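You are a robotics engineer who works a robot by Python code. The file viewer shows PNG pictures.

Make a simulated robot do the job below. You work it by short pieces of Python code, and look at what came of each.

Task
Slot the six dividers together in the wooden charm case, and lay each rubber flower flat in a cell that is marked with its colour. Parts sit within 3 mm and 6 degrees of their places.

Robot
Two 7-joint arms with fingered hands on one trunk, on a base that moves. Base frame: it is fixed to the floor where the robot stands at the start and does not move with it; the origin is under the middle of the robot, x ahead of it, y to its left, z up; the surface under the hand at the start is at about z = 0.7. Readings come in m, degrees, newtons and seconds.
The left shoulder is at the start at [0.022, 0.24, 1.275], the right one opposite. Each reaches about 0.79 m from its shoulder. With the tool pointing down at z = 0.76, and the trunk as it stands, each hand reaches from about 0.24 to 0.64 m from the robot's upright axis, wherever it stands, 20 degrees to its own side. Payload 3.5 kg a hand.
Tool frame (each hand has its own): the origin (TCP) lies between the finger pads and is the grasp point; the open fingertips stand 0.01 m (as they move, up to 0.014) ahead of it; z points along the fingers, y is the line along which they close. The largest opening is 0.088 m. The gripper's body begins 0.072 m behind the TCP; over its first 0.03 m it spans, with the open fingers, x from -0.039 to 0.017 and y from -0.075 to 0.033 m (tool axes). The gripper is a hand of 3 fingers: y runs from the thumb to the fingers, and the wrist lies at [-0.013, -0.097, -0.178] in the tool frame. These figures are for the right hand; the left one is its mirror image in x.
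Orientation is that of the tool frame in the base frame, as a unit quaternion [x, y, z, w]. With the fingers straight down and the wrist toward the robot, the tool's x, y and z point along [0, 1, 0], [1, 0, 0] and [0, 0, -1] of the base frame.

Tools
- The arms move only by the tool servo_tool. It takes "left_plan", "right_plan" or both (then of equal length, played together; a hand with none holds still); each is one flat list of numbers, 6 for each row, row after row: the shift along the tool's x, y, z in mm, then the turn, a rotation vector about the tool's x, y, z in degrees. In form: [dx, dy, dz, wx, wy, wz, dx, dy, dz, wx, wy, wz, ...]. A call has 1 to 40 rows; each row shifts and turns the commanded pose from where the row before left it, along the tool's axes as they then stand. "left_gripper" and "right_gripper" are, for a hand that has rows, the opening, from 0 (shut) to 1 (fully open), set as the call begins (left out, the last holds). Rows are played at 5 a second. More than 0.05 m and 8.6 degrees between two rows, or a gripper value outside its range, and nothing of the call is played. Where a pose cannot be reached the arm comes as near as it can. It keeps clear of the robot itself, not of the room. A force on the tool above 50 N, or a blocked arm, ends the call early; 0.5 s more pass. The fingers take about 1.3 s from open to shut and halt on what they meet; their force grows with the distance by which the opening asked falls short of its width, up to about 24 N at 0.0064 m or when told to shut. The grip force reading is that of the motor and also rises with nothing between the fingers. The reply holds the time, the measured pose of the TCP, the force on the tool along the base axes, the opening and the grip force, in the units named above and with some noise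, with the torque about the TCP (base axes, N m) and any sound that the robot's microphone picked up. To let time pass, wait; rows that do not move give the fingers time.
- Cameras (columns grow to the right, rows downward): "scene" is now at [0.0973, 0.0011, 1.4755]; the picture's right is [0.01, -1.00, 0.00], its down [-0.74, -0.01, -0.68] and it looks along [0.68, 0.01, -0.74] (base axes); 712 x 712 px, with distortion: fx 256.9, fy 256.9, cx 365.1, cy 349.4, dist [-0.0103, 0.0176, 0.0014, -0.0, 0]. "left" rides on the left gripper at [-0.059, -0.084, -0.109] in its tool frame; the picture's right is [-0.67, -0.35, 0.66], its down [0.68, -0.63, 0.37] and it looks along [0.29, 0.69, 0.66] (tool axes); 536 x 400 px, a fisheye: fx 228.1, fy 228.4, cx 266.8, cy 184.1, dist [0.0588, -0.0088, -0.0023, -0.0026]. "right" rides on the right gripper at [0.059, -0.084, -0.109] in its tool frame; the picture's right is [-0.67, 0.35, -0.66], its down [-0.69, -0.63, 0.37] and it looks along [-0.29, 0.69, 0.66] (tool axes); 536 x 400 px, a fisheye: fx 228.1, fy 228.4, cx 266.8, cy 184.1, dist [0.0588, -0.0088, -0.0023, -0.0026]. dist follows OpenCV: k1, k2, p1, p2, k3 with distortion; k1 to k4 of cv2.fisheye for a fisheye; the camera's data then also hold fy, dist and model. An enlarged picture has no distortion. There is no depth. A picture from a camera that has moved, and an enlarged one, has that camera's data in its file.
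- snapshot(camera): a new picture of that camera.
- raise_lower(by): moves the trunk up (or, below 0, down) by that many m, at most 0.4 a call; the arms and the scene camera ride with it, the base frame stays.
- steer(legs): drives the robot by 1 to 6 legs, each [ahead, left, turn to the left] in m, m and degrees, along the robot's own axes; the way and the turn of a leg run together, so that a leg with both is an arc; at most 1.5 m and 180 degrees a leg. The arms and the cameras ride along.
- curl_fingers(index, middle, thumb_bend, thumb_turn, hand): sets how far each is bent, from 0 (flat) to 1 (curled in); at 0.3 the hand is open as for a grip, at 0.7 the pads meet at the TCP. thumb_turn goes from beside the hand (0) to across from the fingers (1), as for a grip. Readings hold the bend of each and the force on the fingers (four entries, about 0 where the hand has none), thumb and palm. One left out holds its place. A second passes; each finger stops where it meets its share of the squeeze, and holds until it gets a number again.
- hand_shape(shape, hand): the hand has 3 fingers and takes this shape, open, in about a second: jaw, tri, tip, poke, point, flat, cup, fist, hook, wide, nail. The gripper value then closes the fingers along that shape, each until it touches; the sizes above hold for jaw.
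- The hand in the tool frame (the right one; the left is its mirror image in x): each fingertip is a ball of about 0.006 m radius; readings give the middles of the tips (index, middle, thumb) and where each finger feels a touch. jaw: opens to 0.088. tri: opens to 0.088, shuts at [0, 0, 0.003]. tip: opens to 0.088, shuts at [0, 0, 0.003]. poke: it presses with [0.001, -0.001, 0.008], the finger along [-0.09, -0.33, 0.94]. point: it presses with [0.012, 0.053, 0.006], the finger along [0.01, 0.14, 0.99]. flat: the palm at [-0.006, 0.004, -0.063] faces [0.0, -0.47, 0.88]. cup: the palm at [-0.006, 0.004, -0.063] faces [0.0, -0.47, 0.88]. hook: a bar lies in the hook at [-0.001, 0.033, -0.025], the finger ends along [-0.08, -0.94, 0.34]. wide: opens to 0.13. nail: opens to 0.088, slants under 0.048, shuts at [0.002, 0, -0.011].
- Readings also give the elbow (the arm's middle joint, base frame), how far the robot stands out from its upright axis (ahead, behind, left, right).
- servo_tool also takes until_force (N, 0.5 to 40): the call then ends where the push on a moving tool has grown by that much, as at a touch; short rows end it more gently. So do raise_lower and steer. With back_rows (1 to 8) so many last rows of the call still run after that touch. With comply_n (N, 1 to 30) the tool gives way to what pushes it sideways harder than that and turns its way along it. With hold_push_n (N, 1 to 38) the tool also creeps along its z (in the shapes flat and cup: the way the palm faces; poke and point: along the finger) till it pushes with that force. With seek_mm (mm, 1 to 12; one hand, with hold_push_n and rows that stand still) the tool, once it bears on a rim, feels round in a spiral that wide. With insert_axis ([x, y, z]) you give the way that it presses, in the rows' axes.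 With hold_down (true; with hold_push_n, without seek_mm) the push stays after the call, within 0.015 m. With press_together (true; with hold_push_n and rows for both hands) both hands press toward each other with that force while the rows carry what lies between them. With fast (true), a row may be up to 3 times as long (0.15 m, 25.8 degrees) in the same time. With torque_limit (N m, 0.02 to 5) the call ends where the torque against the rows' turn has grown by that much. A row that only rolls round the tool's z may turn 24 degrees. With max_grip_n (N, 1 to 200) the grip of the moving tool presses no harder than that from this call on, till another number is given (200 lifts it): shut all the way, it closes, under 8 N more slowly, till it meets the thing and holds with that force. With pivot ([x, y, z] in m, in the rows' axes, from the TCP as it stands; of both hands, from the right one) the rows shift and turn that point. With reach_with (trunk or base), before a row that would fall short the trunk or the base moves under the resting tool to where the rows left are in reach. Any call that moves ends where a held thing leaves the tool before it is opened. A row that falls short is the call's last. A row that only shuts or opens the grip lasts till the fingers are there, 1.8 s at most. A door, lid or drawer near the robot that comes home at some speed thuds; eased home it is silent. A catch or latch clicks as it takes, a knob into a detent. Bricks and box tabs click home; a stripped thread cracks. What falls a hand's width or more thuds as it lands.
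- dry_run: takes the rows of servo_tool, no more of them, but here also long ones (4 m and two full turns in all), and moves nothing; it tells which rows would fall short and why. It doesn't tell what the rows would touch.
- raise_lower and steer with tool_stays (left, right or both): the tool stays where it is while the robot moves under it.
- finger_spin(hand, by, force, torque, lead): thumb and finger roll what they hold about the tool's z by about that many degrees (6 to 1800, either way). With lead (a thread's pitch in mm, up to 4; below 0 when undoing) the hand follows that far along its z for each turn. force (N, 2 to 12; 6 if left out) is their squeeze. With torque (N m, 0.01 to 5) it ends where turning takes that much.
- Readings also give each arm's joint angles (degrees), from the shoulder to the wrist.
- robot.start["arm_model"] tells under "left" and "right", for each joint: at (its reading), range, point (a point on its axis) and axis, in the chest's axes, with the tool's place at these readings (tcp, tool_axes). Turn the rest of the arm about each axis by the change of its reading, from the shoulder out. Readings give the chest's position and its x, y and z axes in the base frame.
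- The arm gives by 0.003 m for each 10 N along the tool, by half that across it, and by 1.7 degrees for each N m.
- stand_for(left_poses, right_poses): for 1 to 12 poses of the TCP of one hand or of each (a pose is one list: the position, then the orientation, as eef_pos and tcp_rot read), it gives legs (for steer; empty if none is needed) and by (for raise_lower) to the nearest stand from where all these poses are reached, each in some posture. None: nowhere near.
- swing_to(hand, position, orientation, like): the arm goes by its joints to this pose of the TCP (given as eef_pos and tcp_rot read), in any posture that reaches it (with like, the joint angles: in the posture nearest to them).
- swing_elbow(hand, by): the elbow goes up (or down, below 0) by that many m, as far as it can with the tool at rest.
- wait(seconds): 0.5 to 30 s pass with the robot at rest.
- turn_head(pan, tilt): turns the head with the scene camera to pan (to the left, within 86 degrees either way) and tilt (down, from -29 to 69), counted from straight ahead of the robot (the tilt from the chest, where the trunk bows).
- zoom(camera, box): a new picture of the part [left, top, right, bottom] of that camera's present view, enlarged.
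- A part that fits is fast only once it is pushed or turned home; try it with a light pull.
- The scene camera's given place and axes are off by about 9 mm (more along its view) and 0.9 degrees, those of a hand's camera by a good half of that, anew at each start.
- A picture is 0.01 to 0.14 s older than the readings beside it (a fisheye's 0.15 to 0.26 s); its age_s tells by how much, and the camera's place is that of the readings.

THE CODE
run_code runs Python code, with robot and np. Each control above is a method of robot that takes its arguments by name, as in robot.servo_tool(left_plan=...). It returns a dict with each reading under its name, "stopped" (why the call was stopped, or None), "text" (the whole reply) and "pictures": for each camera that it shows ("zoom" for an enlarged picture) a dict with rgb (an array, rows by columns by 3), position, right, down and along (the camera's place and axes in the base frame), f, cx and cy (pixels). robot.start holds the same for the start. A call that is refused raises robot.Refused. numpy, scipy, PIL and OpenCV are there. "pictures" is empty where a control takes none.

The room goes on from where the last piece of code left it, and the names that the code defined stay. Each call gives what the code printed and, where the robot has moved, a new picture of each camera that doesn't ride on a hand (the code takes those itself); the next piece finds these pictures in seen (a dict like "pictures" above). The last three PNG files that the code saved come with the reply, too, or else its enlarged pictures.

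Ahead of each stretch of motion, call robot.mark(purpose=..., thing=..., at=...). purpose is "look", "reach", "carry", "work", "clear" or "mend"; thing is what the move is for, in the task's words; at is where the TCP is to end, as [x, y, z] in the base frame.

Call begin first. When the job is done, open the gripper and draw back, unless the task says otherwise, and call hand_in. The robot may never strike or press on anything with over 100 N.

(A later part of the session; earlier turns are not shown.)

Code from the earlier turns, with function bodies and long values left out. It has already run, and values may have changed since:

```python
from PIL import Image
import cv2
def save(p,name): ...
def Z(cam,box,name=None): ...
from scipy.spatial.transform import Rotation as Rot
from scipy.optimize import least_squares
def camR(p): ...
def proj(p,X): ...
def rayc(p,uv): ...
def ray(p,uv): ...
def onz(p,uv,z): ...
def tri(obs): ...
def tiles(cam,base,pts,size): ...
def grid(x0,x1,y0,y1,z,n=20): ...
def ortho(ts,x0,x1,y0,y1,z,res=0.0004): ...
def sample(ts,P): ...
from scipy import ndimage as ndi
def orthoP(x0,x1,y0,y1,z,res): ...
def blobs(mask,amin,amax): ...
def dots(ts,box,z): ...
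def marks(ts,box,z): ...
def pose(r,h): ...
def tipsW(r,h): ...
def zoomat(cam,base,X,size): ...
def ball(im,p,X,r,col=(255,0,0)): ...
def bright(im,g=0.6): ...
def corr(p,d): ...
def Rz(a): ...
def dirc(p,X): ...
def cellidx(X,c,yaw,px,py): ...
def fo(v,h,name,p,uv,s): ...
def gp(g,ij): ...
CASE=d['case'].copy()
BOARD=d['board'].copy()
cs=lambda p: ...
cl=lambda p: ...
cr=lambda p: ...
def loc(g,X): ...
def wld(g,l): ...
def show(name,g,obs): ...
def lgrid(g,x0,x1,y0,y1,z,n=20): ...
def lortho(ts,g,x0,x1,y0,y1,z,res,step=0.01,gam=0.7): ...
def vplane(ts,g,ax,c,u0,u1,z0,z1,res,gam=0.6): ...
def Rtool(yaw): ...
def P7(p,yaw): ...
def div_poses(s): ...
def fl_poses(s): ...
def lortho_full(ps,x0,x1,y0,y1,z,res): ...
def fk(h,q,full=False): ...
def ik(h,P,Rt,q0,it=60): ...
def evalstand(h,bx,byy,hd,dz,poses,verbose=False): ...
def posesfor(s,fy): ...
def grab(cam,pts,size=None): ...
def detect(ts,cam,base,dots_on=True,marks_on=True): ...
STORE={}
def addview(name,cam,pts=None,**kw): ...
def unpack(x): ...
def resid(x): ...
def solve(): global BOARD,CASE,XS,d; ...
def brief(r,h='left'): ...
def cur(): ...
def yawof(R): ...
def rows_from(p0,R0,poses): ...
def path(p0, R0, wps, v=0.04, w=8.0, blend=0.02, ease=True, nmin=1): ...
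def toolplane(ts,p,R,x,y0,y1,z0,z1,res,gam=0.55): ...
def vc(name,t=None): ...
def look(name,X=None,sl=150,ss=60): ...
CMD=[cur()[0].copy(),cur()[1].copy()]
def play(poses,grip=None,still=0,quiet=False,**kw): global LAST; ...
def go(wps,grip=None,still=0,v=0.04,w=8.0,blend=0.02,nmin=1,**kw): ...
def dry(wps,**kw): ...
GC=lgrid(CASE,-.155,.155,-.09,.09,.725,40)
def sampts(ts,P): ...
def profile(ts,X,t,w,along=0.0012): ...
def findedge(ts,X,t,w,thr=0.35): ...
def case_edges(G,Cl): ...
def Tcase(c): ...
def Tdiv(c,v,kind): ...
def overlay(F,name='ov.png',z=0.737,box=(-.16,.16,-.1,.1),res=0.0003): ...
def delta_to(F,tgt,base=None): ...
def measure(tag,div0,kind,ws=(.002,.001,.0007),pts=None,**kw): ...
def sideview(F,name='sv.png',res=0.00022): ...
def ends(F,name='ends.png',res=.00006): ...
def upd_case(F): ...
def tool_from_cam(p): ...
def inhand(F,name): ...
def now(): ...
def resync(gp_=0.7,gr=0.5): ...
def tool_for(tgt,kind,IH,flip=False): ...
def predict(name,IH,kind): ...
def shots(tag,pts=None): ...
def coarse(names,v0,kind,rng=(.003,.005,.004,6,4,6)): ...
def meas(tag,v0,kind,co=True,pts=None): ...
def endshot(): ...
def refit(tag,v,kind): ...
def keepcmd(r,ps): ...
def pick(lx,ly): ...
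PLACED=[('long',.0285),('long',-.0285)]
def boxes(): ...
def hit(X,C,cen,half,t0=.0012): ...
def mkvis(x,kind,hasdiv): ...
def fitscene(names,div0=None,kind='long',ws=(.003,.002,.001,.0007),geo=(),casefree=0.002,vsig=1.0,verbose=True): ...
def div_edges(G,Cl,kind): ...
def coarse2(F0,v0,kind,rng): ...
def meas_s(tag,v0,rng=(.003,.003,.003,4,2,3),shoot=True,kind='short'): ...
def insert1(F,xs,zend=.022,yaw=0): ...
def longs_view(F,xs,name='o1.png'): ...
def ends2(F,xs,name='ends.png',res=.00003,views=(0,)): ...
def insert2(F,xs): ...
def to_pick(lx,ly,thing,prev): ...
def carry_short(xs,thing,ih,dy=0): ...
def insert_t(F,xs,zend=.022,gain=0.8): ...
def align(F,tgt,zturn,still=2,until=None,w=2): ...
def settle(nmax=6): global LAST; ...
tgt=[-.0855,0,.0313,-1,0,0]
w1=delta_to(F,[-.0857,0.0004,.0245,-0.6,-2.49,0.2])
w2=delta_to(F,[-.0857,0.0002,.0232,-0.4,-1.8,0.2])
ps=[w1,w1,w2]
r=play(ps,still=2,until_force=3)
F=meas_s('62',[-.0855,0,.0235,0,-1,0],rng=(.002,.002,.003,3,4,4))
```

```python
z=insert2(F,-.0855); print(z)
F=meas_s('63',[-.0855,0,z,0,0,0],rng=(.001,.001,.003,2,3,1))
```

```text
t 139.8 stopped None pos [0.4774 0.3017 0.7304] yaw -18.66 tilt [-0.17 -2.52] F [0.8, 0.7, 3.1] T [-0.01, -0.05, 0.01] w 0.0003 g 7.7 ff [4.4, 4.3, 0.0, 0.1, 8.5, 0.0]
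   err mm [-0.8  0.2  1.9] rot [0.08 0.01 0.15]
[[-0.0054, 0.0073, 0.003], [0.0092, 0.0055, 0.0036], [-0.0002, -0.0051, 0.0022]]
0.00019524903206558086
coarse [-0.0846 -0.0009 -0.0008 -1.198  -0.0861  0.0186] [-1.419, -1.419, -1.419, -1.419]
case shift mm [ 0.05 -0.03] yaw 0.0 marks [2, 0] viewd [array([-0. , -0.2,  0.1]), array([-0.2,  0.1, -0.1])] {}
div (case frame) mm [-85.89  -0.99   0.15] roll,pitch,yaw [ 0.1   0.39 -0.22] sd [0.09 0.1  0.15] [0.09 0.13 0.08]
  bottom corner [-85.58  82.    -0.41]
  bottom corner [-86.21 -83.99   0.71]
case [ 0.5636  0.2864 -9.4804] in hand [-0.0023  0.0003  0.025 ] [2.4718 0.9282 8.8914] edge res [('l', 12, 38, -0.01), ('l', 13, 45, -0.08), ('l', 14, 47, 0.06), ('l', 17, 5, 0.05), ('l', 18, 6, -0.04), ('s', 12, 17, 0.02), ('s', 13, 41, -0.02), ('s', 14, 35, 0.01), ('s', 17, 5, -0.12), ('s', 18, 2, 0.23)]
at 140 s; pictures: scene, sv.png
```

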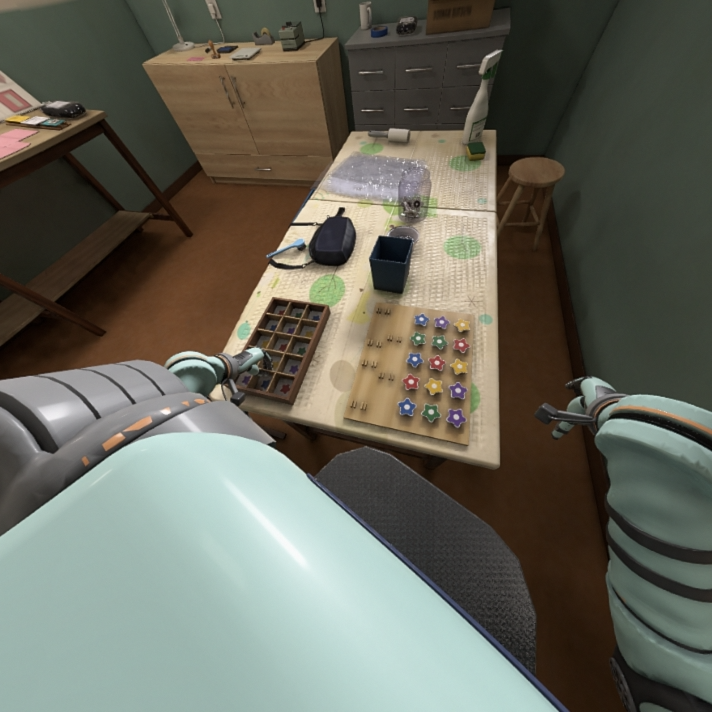

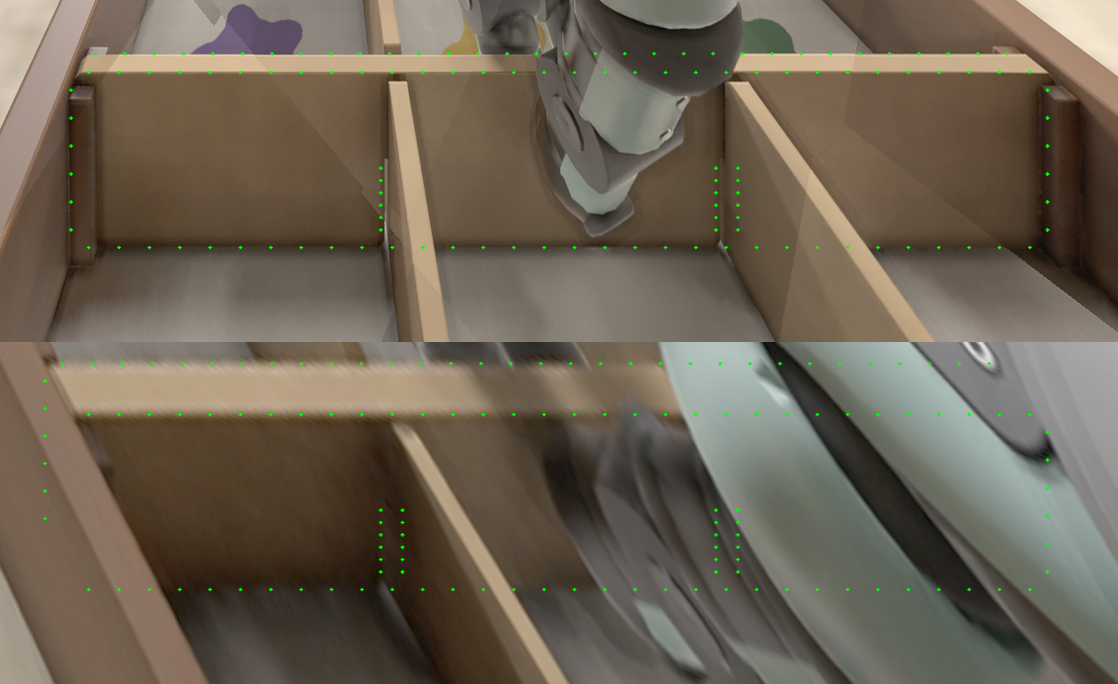

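```python
upd_case(F); PLACED.append(('short',-.0855))
COLS={'blue':(60,90,160),'purple':(110,70,160),'yellow':(210,165,45),'green':(60,120,70),'red':(175,55,55)}
FL={(2,1):'blue',(2,0):'purple',(2,-1):'yellow',(1,1):'green',(1,0):'green',(1,-1):'red',(0,1):'blue',(0,0):'red',(0,-1):'yellow',(-1,1):'red',(-1,0):'yellow',(-1,-1):'purple',(-2,1):'blue',(-2,0):'green',(-2,-1):'purple'}
MK={(2,1):'red',(2,0):'green',(2,-1):'blue',(1,1):'blue',(1,0):'purple',(1,-1):'yellow',(0,1):'yellow',(0,0):'red',(0,-1):'green',(-1,1):'green',(-1,0):'yellow',(-1,-1):'purple',(-2,1):'purple',(-2,0):'blue',(-2,-1):'red'}
def polar(ts,X,z,rmax=.027,res=.00005):
    th=np.radians(np.arange(360)); rr=np.arange(0,rmax,res)
    P=np.stack([X[0]+np.cos(th)[:,None]*rr,X[1]+np.sin(th)[:,None]*rr,np.full((360,len(rr)),z)],-1)
    return sample(ts,P).astype(float),rr
def colour_outline(ts,X,z):
    im,rr=polar(ts,X,z); c0=np.median(im[:,(rr>.008)&(rr<.011)].reshape(-1,3),0); k=np.argmin(c0)
    ch=im/np.maximum(im.sum(2,keepdims=True),1); dch=np.linalg.norm(ch-c0/c0.sum(),axis=2); d0=np.linalg.norm(c0/c0.sum()-[.345,.333,.322])
    out=(dch>d0*.5)&(rr>.009); return rr[np.argmax(out,1)],c0
base,tsb=grab('scene',lgrid(BOARD,-.16,.16,-.085,.085,.72,20),size=70); STORE['sb']=('scene',base,tsb)
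FYAW={}; th=np.radians(np.arange(360)); prof=[]
for ij in FL:
    X=gp(BOARD,ij); o=[]
    for nm in('l1','s4','sb'):
        rad,c0=colour_outline(vc(nm),X,X[2]-.0004); c5=np.mean(rad*np.exp(5j*th)); c1=np.mean(rad*np.exp(1j*th))*2
        o.append((np.degrees(np.angle(c5))/5,abs(c5)*2000,rad.mean()*1000,c1.real*1000,c1.imag*1000))
        if nm=='l1': prof.append(np.roll(rad,-int(round(o[-1][0]))))
    FYAW[ij]=o[0][0]; print(ij,FL[ij],c0,np.round(np.array(o),1).tolist())
pr=np.median(np.array(prof).reshape(-1,72),0); print(np.round(pr[:37:3]*1000,1))
X=gp(BOARD,(-1,1)); im=bright(ortho(vc('l2'),X[0]-.03,X[0]+.03,X[1]-.03,X[1]+.03,X[2]-.001,.00008),.7)
def viewat(ts,X,half,res,gam=.55):
    C=ts[0]['position']; dv=X-C; dv/=np.linalg.norm(dv); a=np.cross(dv,[0,0,1]); a/=np.linalg.norm(a); b=np.cross(dv,a); u=np.arange(-half,half,res)
    print('elev',np.degrees(np.arcsin(-dv[2]))); return bright(sample(ts,X+u[None,:,None]*a+u[:,None,None]*b),gam)
im2=viewat(vc('l3'),gp(BOARD,(-2,0))-[0,0,.005],.03,.00008)
Image.fromarray(np.hstack([im[:750],im2[:750]])).save('o1.png')
```

```text
(2, 1) blue [ 68.  87. 132.] [[-12.5, 3.4, 17.2, -0.5, 0.1], [-12.5, 3.4, 17.2, -0.6, 0.1], [-12.5, 3.4, 17.2, -0.4, 0.3]]
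(2, 0) purple [101.  81. 128.] [[-15.5, 3.4, 17.2, -0.4, 0.1], [-15.5, 3.4, 17.2, -0.5, 0.2], [-15.4, 3.4, 17.2, -0.3, 0.3]]
(2, -1) yellow [184. 147.  69.] [[13.7, 3.4, 17.4, -0.4, 0.2], [13.7, 3.4, 17.4, -0.5, 0.3], [13.4, 3.4, 17.3, -0.3, 0.3]]
(1, 1) green [ 67. 100.  71.] [[16.5, 3.4, 17.1, -0.2, 0.0], [16.5, 3.4, 17.1, -0.4, 0.1], [16.4, 3.4, 17.1, -0.2, 0.2]]
(1, 0) green [ 70. 100.  73.] [[-29.4, 3.4, 17.1, -0.2, 0.1], [-29.5, 3.4, 17.1, -0.4, 0.2], [-29.5, 3.4, 17.1, -0.1, 0.3]]
(1, -1) red [138.  63.  62.] [[-26.5, 3.4, 17.3, -0.4, 0.1], [-26.5, 3.4, 17.2, -0.4, 0.2], [-26.4, 3.4, 17.1, -0.2, 0.3]]
(0, 1) blue [ 58.  79. 124.] [[-35.5, 3.4, 17.2, -0.3, 0.0], [-35.5, 3.4, 17.2, -0.4, 0.1], [-35.5, 3.4, 17.2, -0.3, 0.3]]
(0, 0) red [139.  60.  58.] [[-9.5, 3.4, 17.3, -0.3, 0.1], [-9.4, 3.4, 17.2, -0.4, 0.1], [-9.5, 3.4, 17.1, -0.1, 0.3]]
(0, -1) yellow [176. 139.  52.] [[10.5, 3.4, 17.4, -0.4, 0.2], [10.6, 3.4, 17.3, -0.5, 0.1], [10.6, 3.4, 17.3, -0.3, 0.4]]
(-1, 1) red [137.  55.  53.] [[7.5, 3.4, 17.3, -0.4, 0.0], [7.5, 3.4, 17.2, -0.4, 0.1], [7.5, 3.4, 17.2, -0.2, 0.2]]
(-1, 0) yellow [175. 138.  49.] [[19.5, 3.4, 17.3, -0.3, 0.1], [19.5, 3.4, 17.3, -0.5, 0.1], [19.5, 3.4, 17.3, -0.3, 0.2]]
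(-1, -1) purple [ 83.  60. 110.] [[-6.5, 3.4, 17.2, -0.3, 0.1], [-6.5, 3.4, 17.2, -0.4, 0.1], [-6.5, 3.4, 17.3, -0.2, 0.4]]
(-2, 1) blue [ 52.  73. 118.] [[-3.5, 3.4, 17.2, -0.3, 0.0], [-3.5, 3.4, 17.2, -0.4, 0.1], [-3.5, 3.4, 17.3, -0.2, 0.2]]
(-2, 0) green [55. 88. 58.] [[33.8, 3.4, 17.1, -0.1, 0.1], [33.5, 3.4, 17.2, -0.4, 0.1], [33.5, 3.4, 17.2, -0.2, 0.2]]
(-2, -1) purple [ 79.  55. 106.] [[-32.2, 3.4, 16.9, -0.1, 0.1], [-32.5, 3.4, 17.2, -0.4, 0.1], [-32.5, 3.4, 17.3, -0.2, 0.4]]
[20.8 20.7 20.4 19.7 18.8 17.8 16.8 15.8 15.  14.7 14.5 14.4 14.4]
elev 38.5472917156636
at 140 s; pictures: o1.png
```

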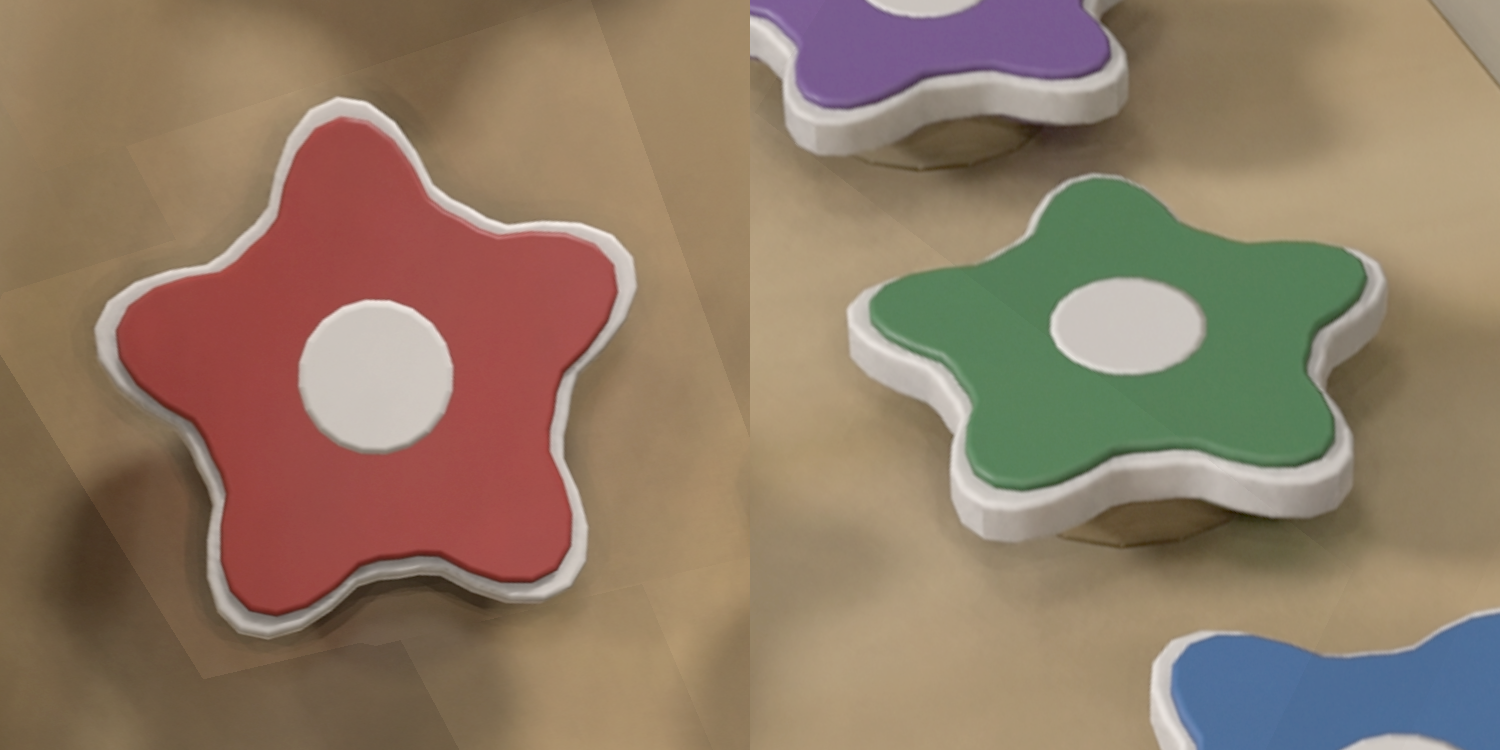

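```python
from scipy.optimize import linear_sum_assignment
fk_,mk_=list(FL),list(MK)
Cst=np.array([[np.linalg.norm(gp(BOARD,a)-gp(CASE,b))**2+(0 if FL[a]==MK[b] else 100) for b in mk_] for a in fk_])
ii,jj=linear_sum_assignment(Cst); PAIR={fk_[i]:mk_[j] for i,j in zip(ii,jj)}
OUT=lambda a:np.interp(np.abs((a+36)%72-36),np.arange(37),np.r_[pr[:37]])*1.07
def outline(c,phi): a=np.arange(0,360,2.); return c[:2]+OUT(a)[:,None]*np.stack([np.cos(np.radians(a+phi)),np.sin(np.radians(a+phi))],1)
# where a 6 mm ball sits when pushed along the chord, by offset u
o=outline(np.zeros(3),36)
for u in(.004,.005,.006,.007,.008,.009,.010):
    m=np.abs(o[:,0]-u)<.006; print(u,round(np.max(o[m,1]+np.sqrt(.006**2-(o[m,0]-u)**2))*1000,1),end='; ')
print()
def pickyaw(ij,left,uo=.007,half=.025):
    best=[]
    for k in range(-2,2):
        yaw=FYAW[ij]-18+72*k
        if not -100<yaw<5: continue
        R=Rtool(yaw); c=gp(BOARD,ij)-R[:,0]*uo; cl=1
        for o_ in left:
            if o_!=ij:
                for s in(1,-1): cl=min(cl,np.min(np.linalg.norm(outline(gp(BOARD,o_),FYAW[o_])-(c+s*half*R[:,1])[:2],axis=1))-.006)
        best.append((round(yaw,1),round(cl*1000,1)))
    return best
for a in FL: print(a,FL[a],PAIR[a],pickyaw(a,list(FL)))
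```

```text
0.004 22.5; 0.005 21.3; 0.006 20.6; 0.007 20.3; 0.008 20.1; 0.009 20.4; 0.01 20.6; 
(2, 1) blue (2, -1) [(np.float64(-30.5), np.float64(12.0))]
(2, 0) purple (1, 0) [(np.float64(-33.5), np.float64(13.7))]
(2, -1) yellow (1, -1) [(np.float64(-76.3), np.float64(15.1)), (np.float64(-4.3), np.float64(12.3))]
(1, 1) green (2, 0) [(np.float64(-73.5), np.float64(6.4)), (np.float64(-1.5), np.float64(13.4))]
(1, 0) green (0, -1) [(np.float64(-47.4), np.float64(9.4))]
(1, -1) red (2, 1) [(np.float64(-44.5), np.float64(12.5))]
(0, 1) blue (1, 1) [(np.float64(-53.5), np.float64(6.5))]
(0, 0) red (0, 0) [(np.float64(-99.5), np.float64(2.3)), (np.float64(-27.5), np.float64(12.9))]
(0, -1) yellow (0, 1) [(np.float64(-79.5), np.float64(12.8)), (np.float64(-7.5), np.float64(11.4))]
(-1, 1) red (-2, -1) [(np.float64(-82.5), np.float64(1.4)), (np.float64(-10.5), np.float64(11.7))]
(-1, 0) yellow (-1, 0) [(np.float64(-70.5), np.float64(2.0)), (np.float64(1.5), np.float64(14.2))]
(-1, -1) purple (-1, -1) [(np.float64(-96.5), np.float64(3.7)), (np.float64(-24.5), np.float64(12.4))]
(-2, 1) blue (-2, 0) [(np.float64(-93.5), np.float64(3.0)), (np.float64(-21.5), np.float64(19.7))]
(-2, 0) green (-1, 1) [(np.float64(-56.2), np.float64(8.1))]
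(-2, -1) purple (-2, 1) [(np.float64(-50.2), np.float64(22.2))]
at 140 s; pictures: none, as the robot has not moved
```

```python
p=CMD[0]+[0,0,.0015]
robot.mark(purpose='clear',thing='fourth short divider',at=list(map(float,p+[0,0,.014])))
play([(p,CMD[1]),(p+[0,0,.002],CMD[1]),(p+[0,0,.014],CMD[1])],grip=0.115,quiet=True)
ij=(0,0); yaw=-27.5; UO=.0075
R=Rtool(yaw); c=gp(BOARD,ij)+[-.0003,.0002,0]-R[:,0]*UO
robot.mark(purpose='reach',thing='red flower',at=[float(c[0]),float(c[1]),0.721])
wp=[(p+[0,0,.04],CMD[1]),(np.r_[c[:2],.775],R)]
dry(wp+[(np.r_[c[:2],.72],R)])
r=go(wp,grip=0.8,blend=.02)
r=robot.hand_shape(shape='tip',hand='left'); LAST=r; print(r['left_fingertips'],r['left_bend'],r['left_width'])
r=go([(np.r_[c[:2],.738],R)],grip=0.41,v=.015,still=2,max_grip_n=5); print(r['left_fingertips'],r['left_bend'],r['left_joint angles'],r['left_elbow'])
look('g',cur()[0]+[0,0,.005],sl=190,ss=70)
```

```text
every row is in reach
left fingertips at the last pose, as now bent (base frame): [[0.532, -0.146, 0.717], [0.539, -0.133, 0.717], [0.514, -0.131, 0.717]]
t 144.0 stopped None pos [ 0.524  -0.1365  0.7754] yaw -27.23 tilt [ 0.16 -0.04] F [-0.3, 0.1, -0.3] T [-0.02, -0.01, -0.02] w 0.0693 g 0.2 ff [0.0, 0.0, 0.0, 0.0, 0.0, 0.1]
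   err mm [1.  1.5 0.4] rot [ 0.16 -0.04  0.27]
[[-0.0002, 0.0493, 0.0016], [0.0079, -0.0028, -0.0363], [-0.0003, -0.0499, 0.0011]] [0.3, 0.9, 0.33, 0.97] 0.0878
t 146.6 stopped None pos [ 0.5243 -0.1376  0.7383] yaw -27.23 tilt [ 0.06 -0.1 ] F [-0.6, -0.7, -0.1] T [-0.01, 0.0, 0.0] w 0.0351 g 0.1 ff [0.1, 0.0, 0.0, 0.0, 0.1, 0.1]
   err mm [1.3 0.4 0.3] rot [ 0.06 -0.1   0.27]
[[0.0003, 0.0224, 0.0034], [0.0075, -0.0031, -0.0396], [0.0001, -0.0261, 0.003]] [0.54, 0.93, 0.53, 1.0] [19.7, 14.1, -30.7, 111.3, 24.2, -101.3, 72.8] [0.3478, 0.1779, 0.8398]
at 147 s; pictures: scene, g.png
```

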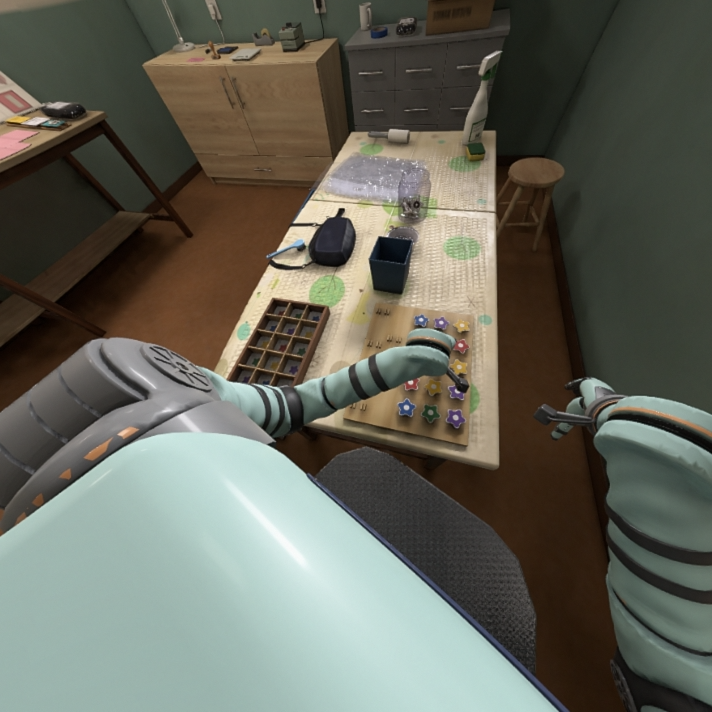

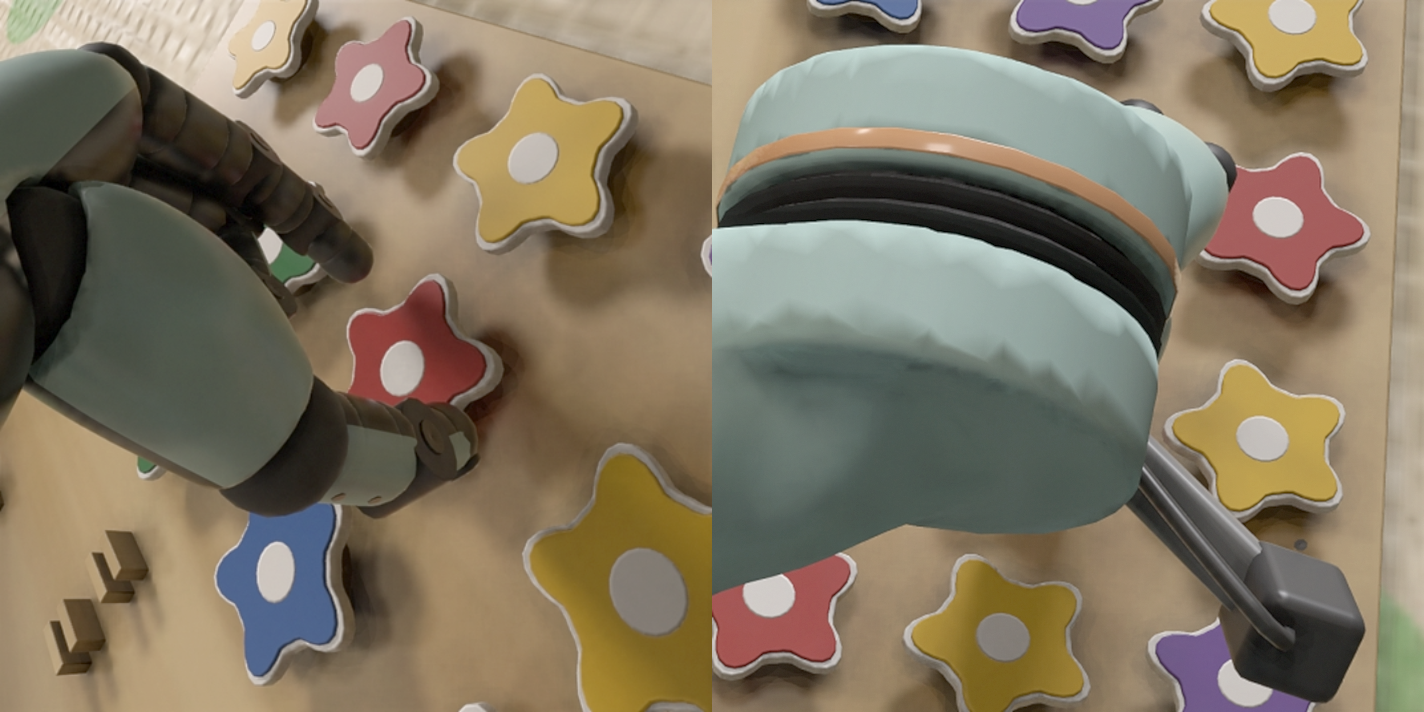

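```python
BOARD0=BOARD.copy(); BOARD[0]-=.0003; BOARD[1]+=.0002
def grasp_pose(ij,yaw,z=.7210):
    R=Rtool(yaw); c=gp(BOARD,ij)-R[:,0]*UO+R[:,1]*.0016; return np.r_[c[:2],z],R
resync(0.7,0.5)
ps=path(*CMD,[grasp_pose(ij,yaw)],v=.008)
r=play(ps,until_force=3,still=1); keepcmd(r,ps); print((now()[0]-ps[-1][0])*1000)
look('g0',cur()[0]+[0,0,-.003],sl=130)
if not r['stopped']:
    r=play([],grip=0.0,still=2); print(r['left_fingertips'],r.get('left_touch'))
    look('g',cur()[0]+[0,0,-.003],sl=130)
    Image.fromarray(np.hstack([np.array(Image.open(n))[:,:712] for n in('g0.png','g.png')])).save('g.png')
    import os; os.remove('g0.png')
```

```text
t 147.8 stopped None pos [ 0.5231 -0.1375  0.7207] yaw -27.23 tilt [ 0.22 -0.14] F [0.3, 0.4, 0.2] T [0.02, 0.02, 0.01] w 0.0361 g 0.1 ff [0.0, 0.0, 0.0, 0.0, 0.0, 0.0]
   err mm [-1.3  1.2 -0.3] rot [ 0.22 -0.14  0.27]
[-0.276   0.9644 -0.8154]
t 149.0 stopped None pos [ 0.523  -0.1376  0.721 ] yaw -27.23 tilt [ 0.06 -0.1 ] F [-0.5, 0.2, 0.6] T [0.01, -0.03, -0.02] w 0.0289 g 4.7 ff [4.0, 0.0, 0.0, 0.1, 4.1, 0.0]
   err mm [-1.4  1.1  0. ] rot [ 0.06 -0.1   0.27]
[[0.0007, 0.0207, 0.0025], [0.007, -0.0032, -0.0456], [-0.0001, -0.0225, 0.004]] [[0.0008, 0.017, 0.0033], None, [0.0013, -0.0171, 0.0034]]
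at 149 s; pictures: scene, g.png
```

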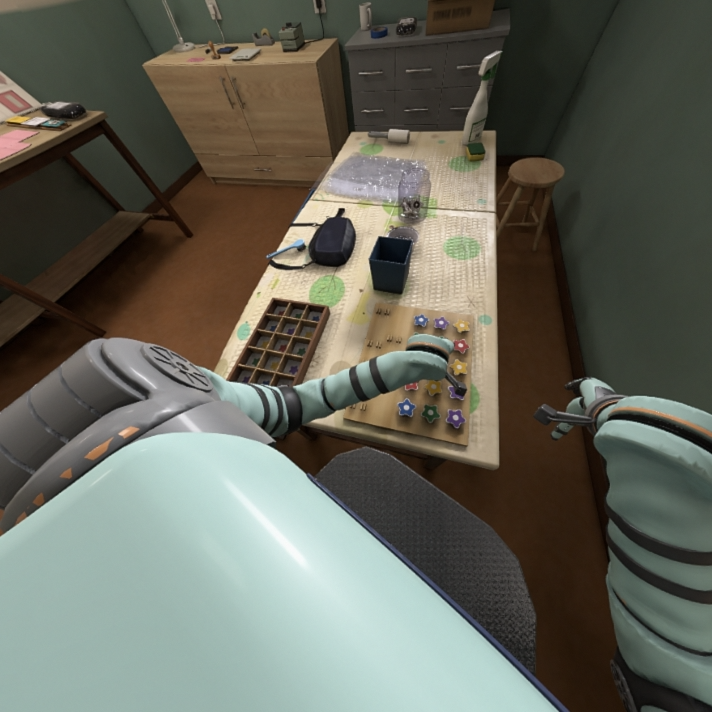

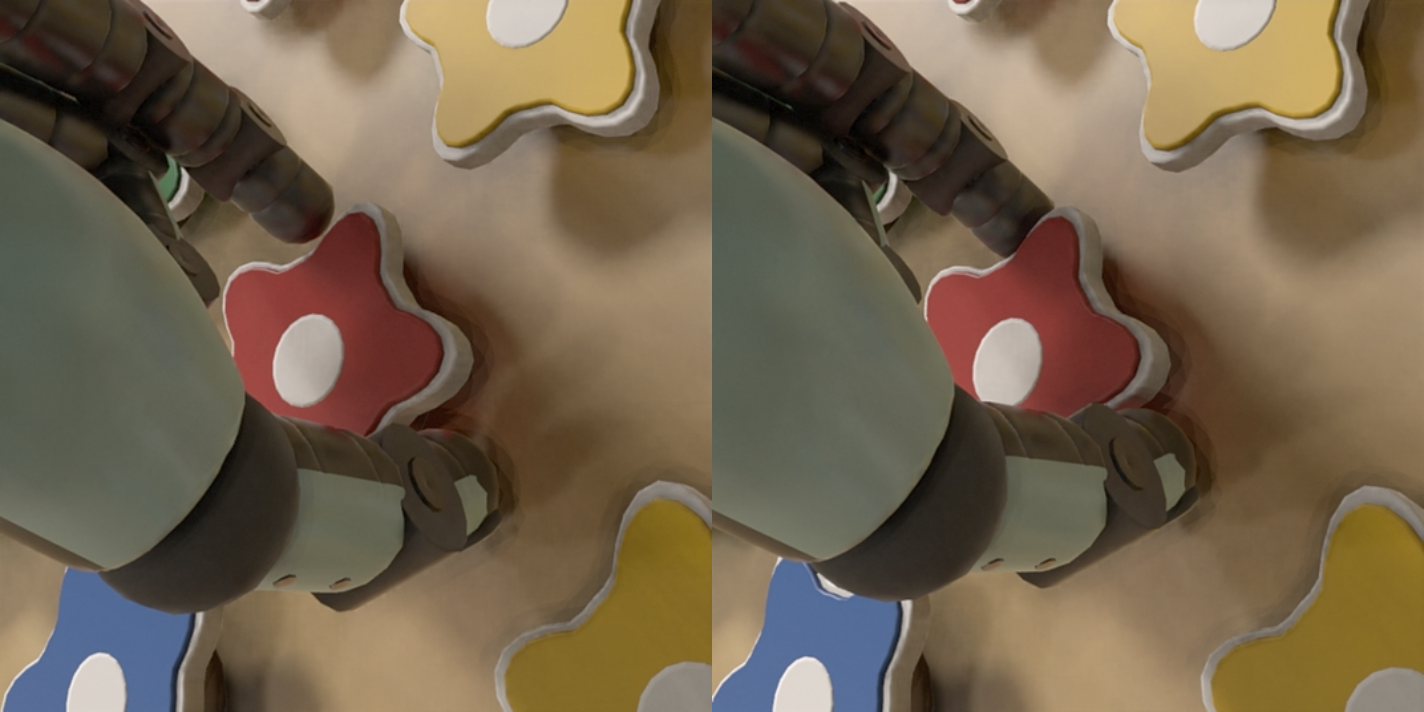

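```python
def cellc(ij): return wld(CASE,[ij[0]*.057,ij[1]*.057,CASE[2]])
FH=dict(t=np.array([.008,-.0012,.0003]),yaw=0.)
def hover_pose(cell,z=.751):
    R=Rtool(CASE[3]-36-FH['yaw']); c=cellc(cell)-R@FH['t']; return np.r_[c[:2],z],R
def carry_f(cell,thing):
    wp=hover_pose(cell); p=CMD[0].copy()
    ps=path(*CMD,[(p+[0,0,.008],CMD[1])],v=.008,ease=False)
    ps+=path(*ps[-1],[(np.r_[p[:2],.768],CMD[1]),(wp[0]+[0,0,.017],wp[1]),(wp[0]+[0,0,.004],wp[1])],v=.04,blend=.02)+[wp]
    t=robot.dry_run(left_plan=rows_from(*CMD,ps+[(wp[0]-[0,0,.02],wp[1])]))['text']
    if not t.startswith('every row'): print(t); return None
    robot.mark(purpose='carry',thing=thing,at=[float(wp[0][0]),float(wp[0][1]),.735])
    r=play(ps,still=2); print(r['left_fingertips'],r.get('left_touch'),r['left_joint angles']); return r
r=carry_f((0,0),'red flower')
look('g',cur()[0]+[0,0,.005],sl=170,ss=55)
```

```text
t 152.7 stopped None pos [0.5591 0.2815 0.7496] yaw -45.18 tilt [0.21 0.09] F [-0.2, 0.1, 0.3] T [0.02, -0.02, -0.02] w 0.0283 g 5.5 ff [3.6, 0.0, 0.0, 0.1, 3.6, 0.0]
   err mm [ 0.4  1.5 -1.4] rot [0.21 0.09 0.3 ]
[[0.0002, 0.0204, 0.0035], [0.007, -0.0025, -0.0469], [-0.0002, -0.0208, 0.0025]] [[0.0009, 0.0163, 0.0033], None, [0.0022, -0.0167, 0.0034]] [-40.6, 65.8, 15.7, 112.8, 88.4, -34.5, -13.2]
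at 153 s; pictures: scene, g.png
```

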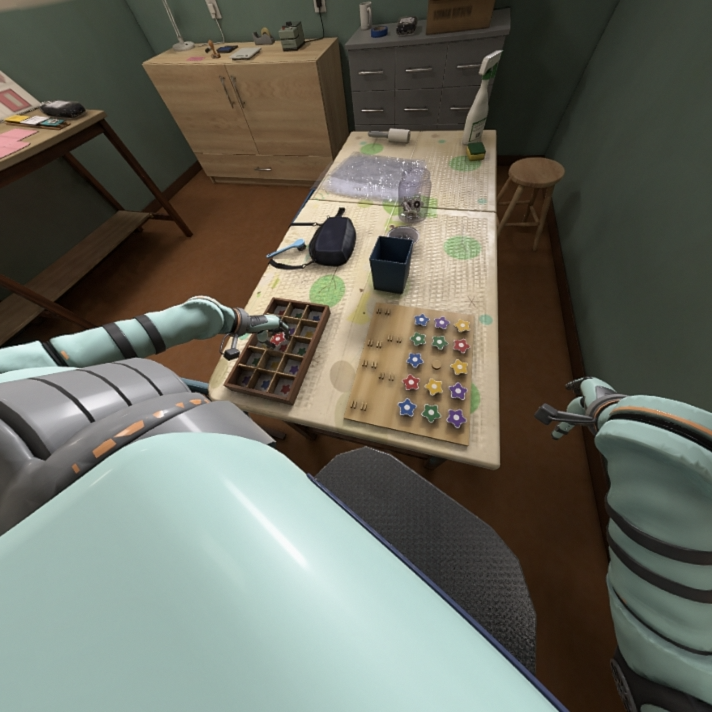

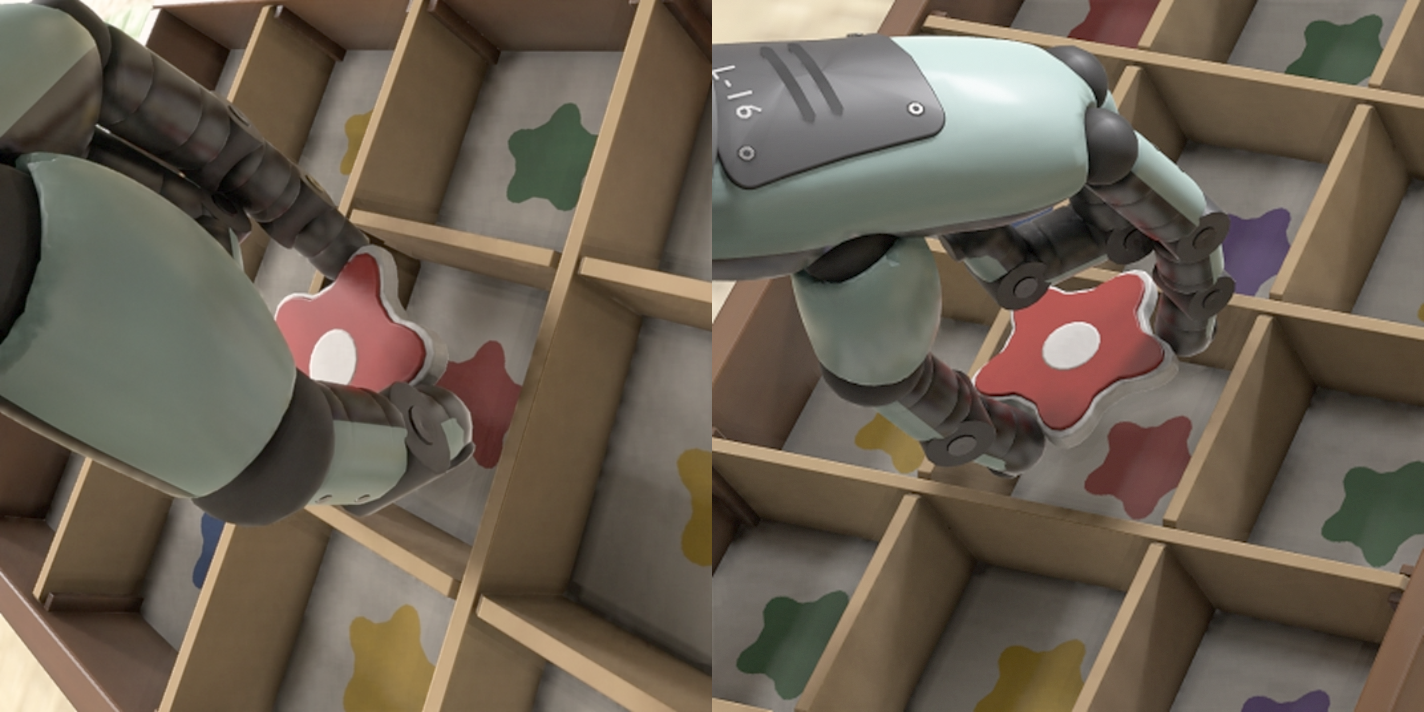

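```python
_ce=case_edges
def case_edges(G,Cl):
    E=_ce(G,Cl)
    for k,c in PLACED:
        for s in(1,-1):
            if k=='long': E.append((np.array([-.132,c+s*.0015,.0298]),np.array([.132,c+s*.0015,.0298]),True))
            else: E.append((np.array([c+s*.0015,-.076,.0298]),np.array([c+s*.0015,.076,.0298]),True))
    return E
RC=lambda a:np.interp(np.abs((a+36)%72-36),np.arange(37),pr[:37])
RDOT=.00605
def flower_obs(ts,p,R,colour,win):
    th=np.radians(np.arange(0,360,3.)); rr=np.arange(0,.027,.00008)
    Pl=np.stack([np.cos(th)[:,None]*rr,np.sin(th)[:,None]*rr,0*th[:,None]*rr],-1); P=Pl@R.T+p
    im=ndi.gaussian_filter(sample(ts,P).astype(float),(0,1.2,0)); ch=im/np.maximum(im.sum(2,keepdims=True),1)
    ref=np.array(COLS[colour],float); ref=ref/ref.sum()-NEUT; u=ref/np.linalg.norm(ref); sat=(ch-NEUT)@u
    off=np.linalg.norm(ch-NEUT-sat[...,None]*u,axis=2)
    band=(rr>.008)&(rr<.0125); good=(sat[:,band]>.3*np.linalg.norm(ref))&(off[:,band]<.45*sat[:,band])
    if good.mean()<.15: return []
    s0=np.median(sat[:,band][good]); v0=np.median(im[:,band][good].sum(1)); col=(sat>.55*s0)&(off<.6*s0); val=im.sum(2); out=[]
    for i in range(len(th)):
        for kind,r0 in(('out',RC(np.degrees(th[i]))),('dot',RDOT)):
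            ks=np.nonzero(col[i,:-1]&~col[i,1:])[0] if kind=='out' else np.nonzero(~col[i,:-1]&col[i,1:])[0]
            ks=[k for k in ks if abs(rr[k]-r0)<win and k>12 and k<len(rr)-14 and (col[i,k-10:k].all() if kind=='out' else col[i,k+1:k+11].all())]
            if not ks: continue
            k=min(ks,key=lambda k:abs(rr[k]-r0)); o=val[i,k+2:k+12].max() if kind=='out' else val[i,k-10:k-2].max()
            if o<v0*(.8 if colour=='yellow' else 1.05): continue
            out.append((kind,(P[i,k]+P[i,k+1])/2))
    return out
NEUT=np.array([.345,.333,.322])
def fitflower(views,p0,R0,colour,free=(.005,.005,.003,10,10,15),wins=(.006,.004,.002,.001)):
    x=np.zeros(6); sg=np.array(free,float)
    def T(x): return p0+x[:3],Rot.from_rotvec(x[3:],degrees=True).as_matrix()@R0
    for win in wins:
        ob=[]
        for ts in views:
            o=flower_obs(ts,*T(x),colour,win)
            if o: ob.append((ts[0]['position'],np.array([k=='dot' for k,_ in o]),np.array([X for _,X in o])))
        if not ob: return None
        def res(x):
            p,R=T(x); r=[]
            for C,isd,X in ob:
                c=R.T@(C-p); q=(X-p)@R; h=np.where(isd,.0003,0); q=c+(q-c)*((h-c[2])/(q[:,2]-c[2]))[:,None]
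                a=np.degrees(np.arctan2(q[:,1],q[:,0])); rad=np.hypot(q[:,0],q[:,1]); sl=(RC(a+1)-RC(a-1))/np.radians(2)/rad
                r.append(np.where(isd,rad-RDOT,(rad-RC(a))/np.sqrt(1+sl**2)))
            return np.concatenate(r)
        sc=win/5
        s=least_squares(lambda x:np.r_[(lambda r:np.sign(r)*np.sqrt(np.log1p(r*r)))(res(x)/sc),x/sg],x,x_scale=[.001]*3+[2]*3); x=s.x
    r=res(x); return dict(p=T(x)[0],R=T(x)[1],n=[len(o[1]) for o in ob],mad=round(float(np.median(np.abs(r)))*1000,2))
def fdesc(f,cell,g=None):
    g=CASE if g is None else g; l=loc(g,f['p'])-[cell[0]*.057,cell[1]*.057,CASE[2]]; Rl=Rz(g[3]).T@f['R']
    yaw=(np.degrees(np.arctan2(Rl[1,0],Rl[0,0]))+90+36)%72-36; tilt=np.degrees(np.arccos(min(1,Rl[2,2])))
    return l,yaw,tilt
def drawflower(views,f,name,half=.04,res=.00013):
    ims=[]
    for ts in views:
        C=ts[0]['position']; X=f['p']; dv=X-C; L=np.linalg.norm(dv); dv/=L; a=np.cross(dv,[0,0,1]); a/=np.linalg.norm(a); b=np.cross(dv,a); u=np.arange(-half,half,res)
        im=bright(sample(ts,X+u[None,:,None]*a+u[:,None,None]*b),.65)
        for an in range(0,360,6):
            for rad in(RC(an),RDOT):
                q=X+f['R']@[rad*np.cos(np.radians(an)),rad*np.sin(np.radians(an)),0]-C; q=q*L/(q@dv); cv2.circle(im,(int((q@a+half)/res),int((q@b+half)/res)),1,(0,255,255),-1)
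        ims.append(im)
    im=np.hstack(ims)
    if name: Image.fromarray(im).save(name)
    return im
def caseviews(tag,cell=None):
    pts=GC if cell is None else lgrid(CASE,max(-.15,cell[0]*.057-.1),min(.15,cell[0]*.057+.1),-.092,.092,.728,30)
    if cell is not None: pts=np.vstack([pts,cellc(cell)+grid(-.03,.03,-.03,.03,.045,6)])
    shots(tag,pts); F0=fitscene(['l'+tag,'s'+tag],None,'short',ws=(.0015,.001,.0007),verbose=False)
    print('case',F0['case'],'dv',[np.round(v[:3]*1000,1) for v in F0['dv']]); upd_case(F0)
    cam,base,ts=STORE['l'+tag]; F0['tool']=tool_from_cam(corr(base,F0['dv'][0])); return F0
F0=caseviews('f1',(0,0)); pt,Rt=F0['tool']
f=fitflower(F0['views'],pt+Rt@FH['t'],Rz(yawof(Rt)+90),'red'); print(f['n'],f['mad'],fdesc(f,(0,0)),'in hand',Rt.T@(f['p']-pt),Rt.T@f['R'][:,2])
f1=fitflower(F0['views'][:1],f['p'],f['R'],'red',wins=(.002,.001)); print('hand only',f1['n'],fdesc(f1,(0,0)))
drawflower(F0['views'],f,'o1.png')
def vv(n,i):
    t=STORE[n][2][0]; v=F0['views'][i][0]; return dict(t,position=v['position'],right=v['right'],down=v['down'],along=v['along'])
gl,gs=vv('gleft',0),vv('gscene',1); k=536/712
for nm,a,b in (('thumb hub',(424,420),(963-712,446)),('index dip',(314,184),(1213-712,297)),('index pip',(238,114),(1203-712,241))):
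    X,rs=tri([(gl,(a[0]*k,a[1]*k)),(gs,b)]); print(nm,Rt.T@(X-pt),rs)
```

```text
case [ 0.5644  0.2859 -9.5163] dv [array([-0.5, -0.6, -0.8]), array([-0.2, -0.2, -0. ])]
[117, 207] 0.15 (array([0.0025, 0.0013, 0.0435]), np.float64(2.2369364930007407), np.float64(2.398487179983714)) in hand [ 0.0096 -0.0004  0.0014] [ 0.0285  0.0275 -0.9992]
hand only [117] (array([0.0041, 0.0013, 0.042 ]), np.float64(2.892531328305381), np.float64(1.909652998574559))
thumb hub [-0.0087 -0.0292 -0.0133] [0.1 0.1]
index dip [-0.0072  0.0278 -0.0068] [0.1 0.1]
index pip [-0.011   0.0315 -0.0282] [0.3 0.3]
at 153 s; pictures: o1.png
```

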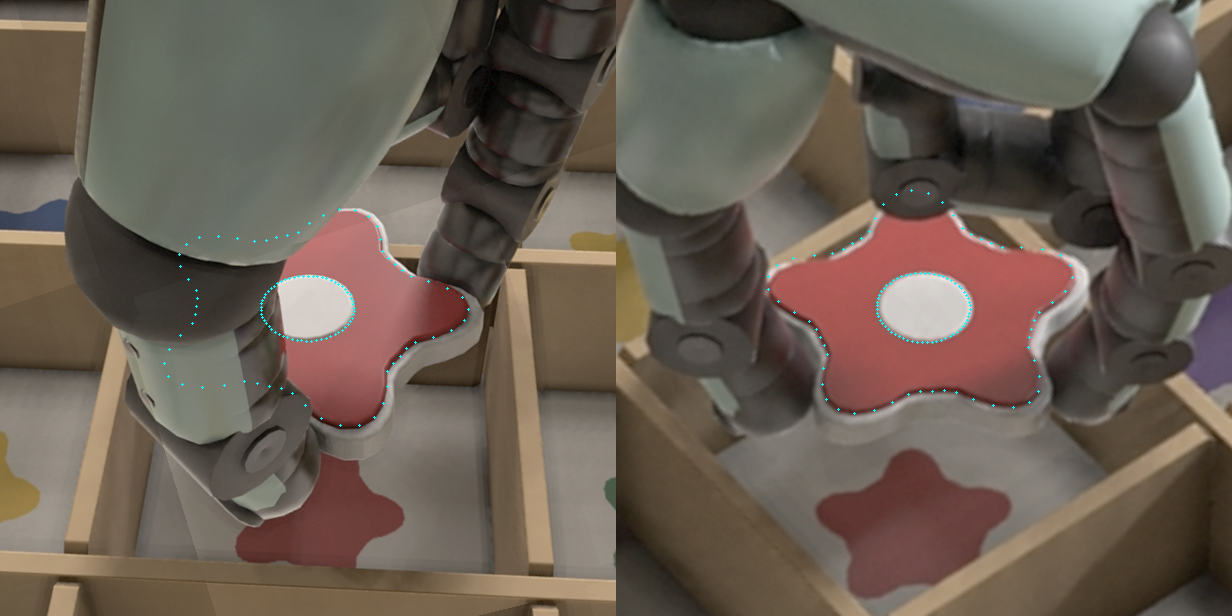

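```python
import inspect
im=drawflower(F0['views'],f,'fl.png')
print(fdesc(f,(0,0)), pt, yawof(Rt))
```

```text
(array([0.0025, 0.0013, 0.0435]), np.float64(2.2369364930007407), np.float64(2.398487179983714)) [0.5605 0.2797 0.7506] -45.32746452960983
at 153 s; pictures: fl.png
```

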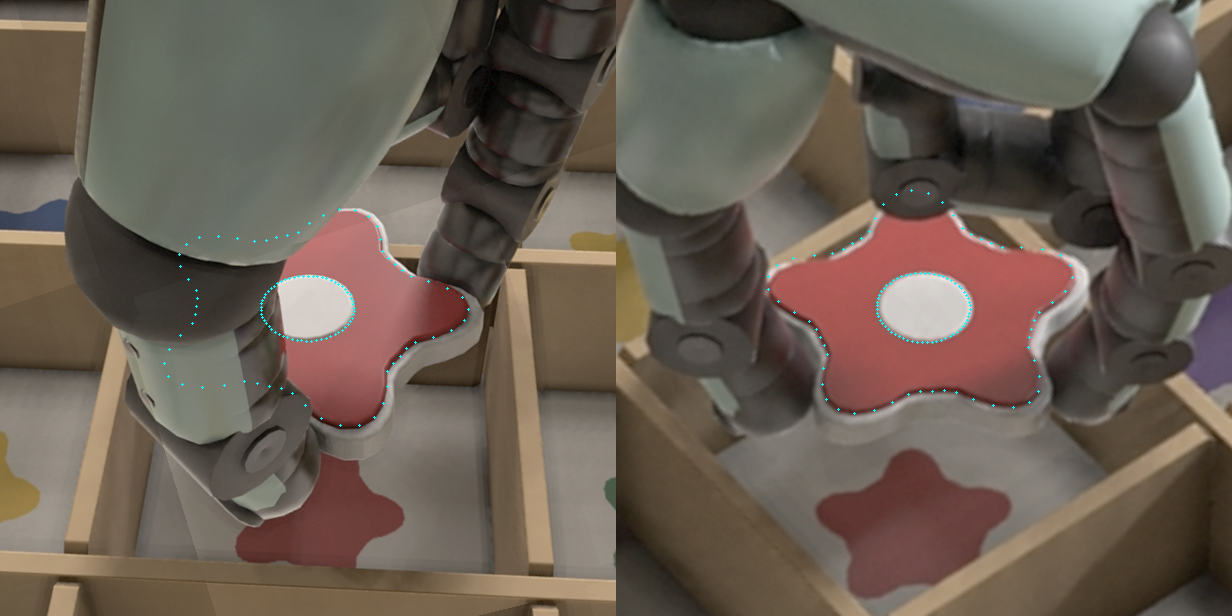

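```python
FH['t']=np.array([.0094,-.0004,.0014])
def corr_pose(f,cell,ztop=.0367,bias=(.0003,0)):
    l,yaw,tilt=fdesc(f,cell)
    d=Rz(CASE[3])@np.array([bias[0]-l[0],bias[1]-l[1],ztop-l[2]])
    R=Rz(-yaw)@CMD[1]; p=CMD[0]+d+(CMD[1]-R)@FH['t']
    return p,R
p,R=corr_pose(f,(0,0)); print(p,yawof(R))
ps=[(np.r_[p[:2],CMD[0][2]-.002],R),(np.r_[p[:2],p[2]+.002],R),(p,R)]
r=play(ps,still=2,until_force=2); keepcmd(r,ps)
F0=caseviews('f1',(0,0)); pt,Rt=F0['tool']
f=fitflower(F0['views'],pt+Rt@FH['t'],Rz(yawof(Rt)+90),'red'); print(f['n'],f['mad'],fdesc(f,(0,0)),Rt.T@(f['p']-pt))
im=drawflower(F0['views'],f,'fl.png')
```

```text
[0.556  0.2793 0.7442] -47.71729691450031
t 153.9 stopped None pos [0.5568 0.2797 0.7449] yaw -48.06 tilt [0.13 0.3 ] F [0.5, -0.3, 0.7] T [-0.01, -0.02, 0.02] w 0.0282 g 4.9 ff [3.9, 0.0, 0.0, 0.0, 4.3, 0.0]
   err mm [0.8 0.4 0.7] rot [ 0.13  0.3  -0.34]
case [ 0.5642  0.2857 -9.5013] dv [array([-0.6, -0.6, -0.7]), array([-0.2, -0.3, -0.1])]
[116, 210] 0.15 (array([0.0005, 0.0001, 0.0375]), np.float64(-0.9184970681822051), np.float64(2.5082472991268654)) [ 0.0098 -0.0002  0.0015]
at 154 s; pictures: scene, fl.png
```

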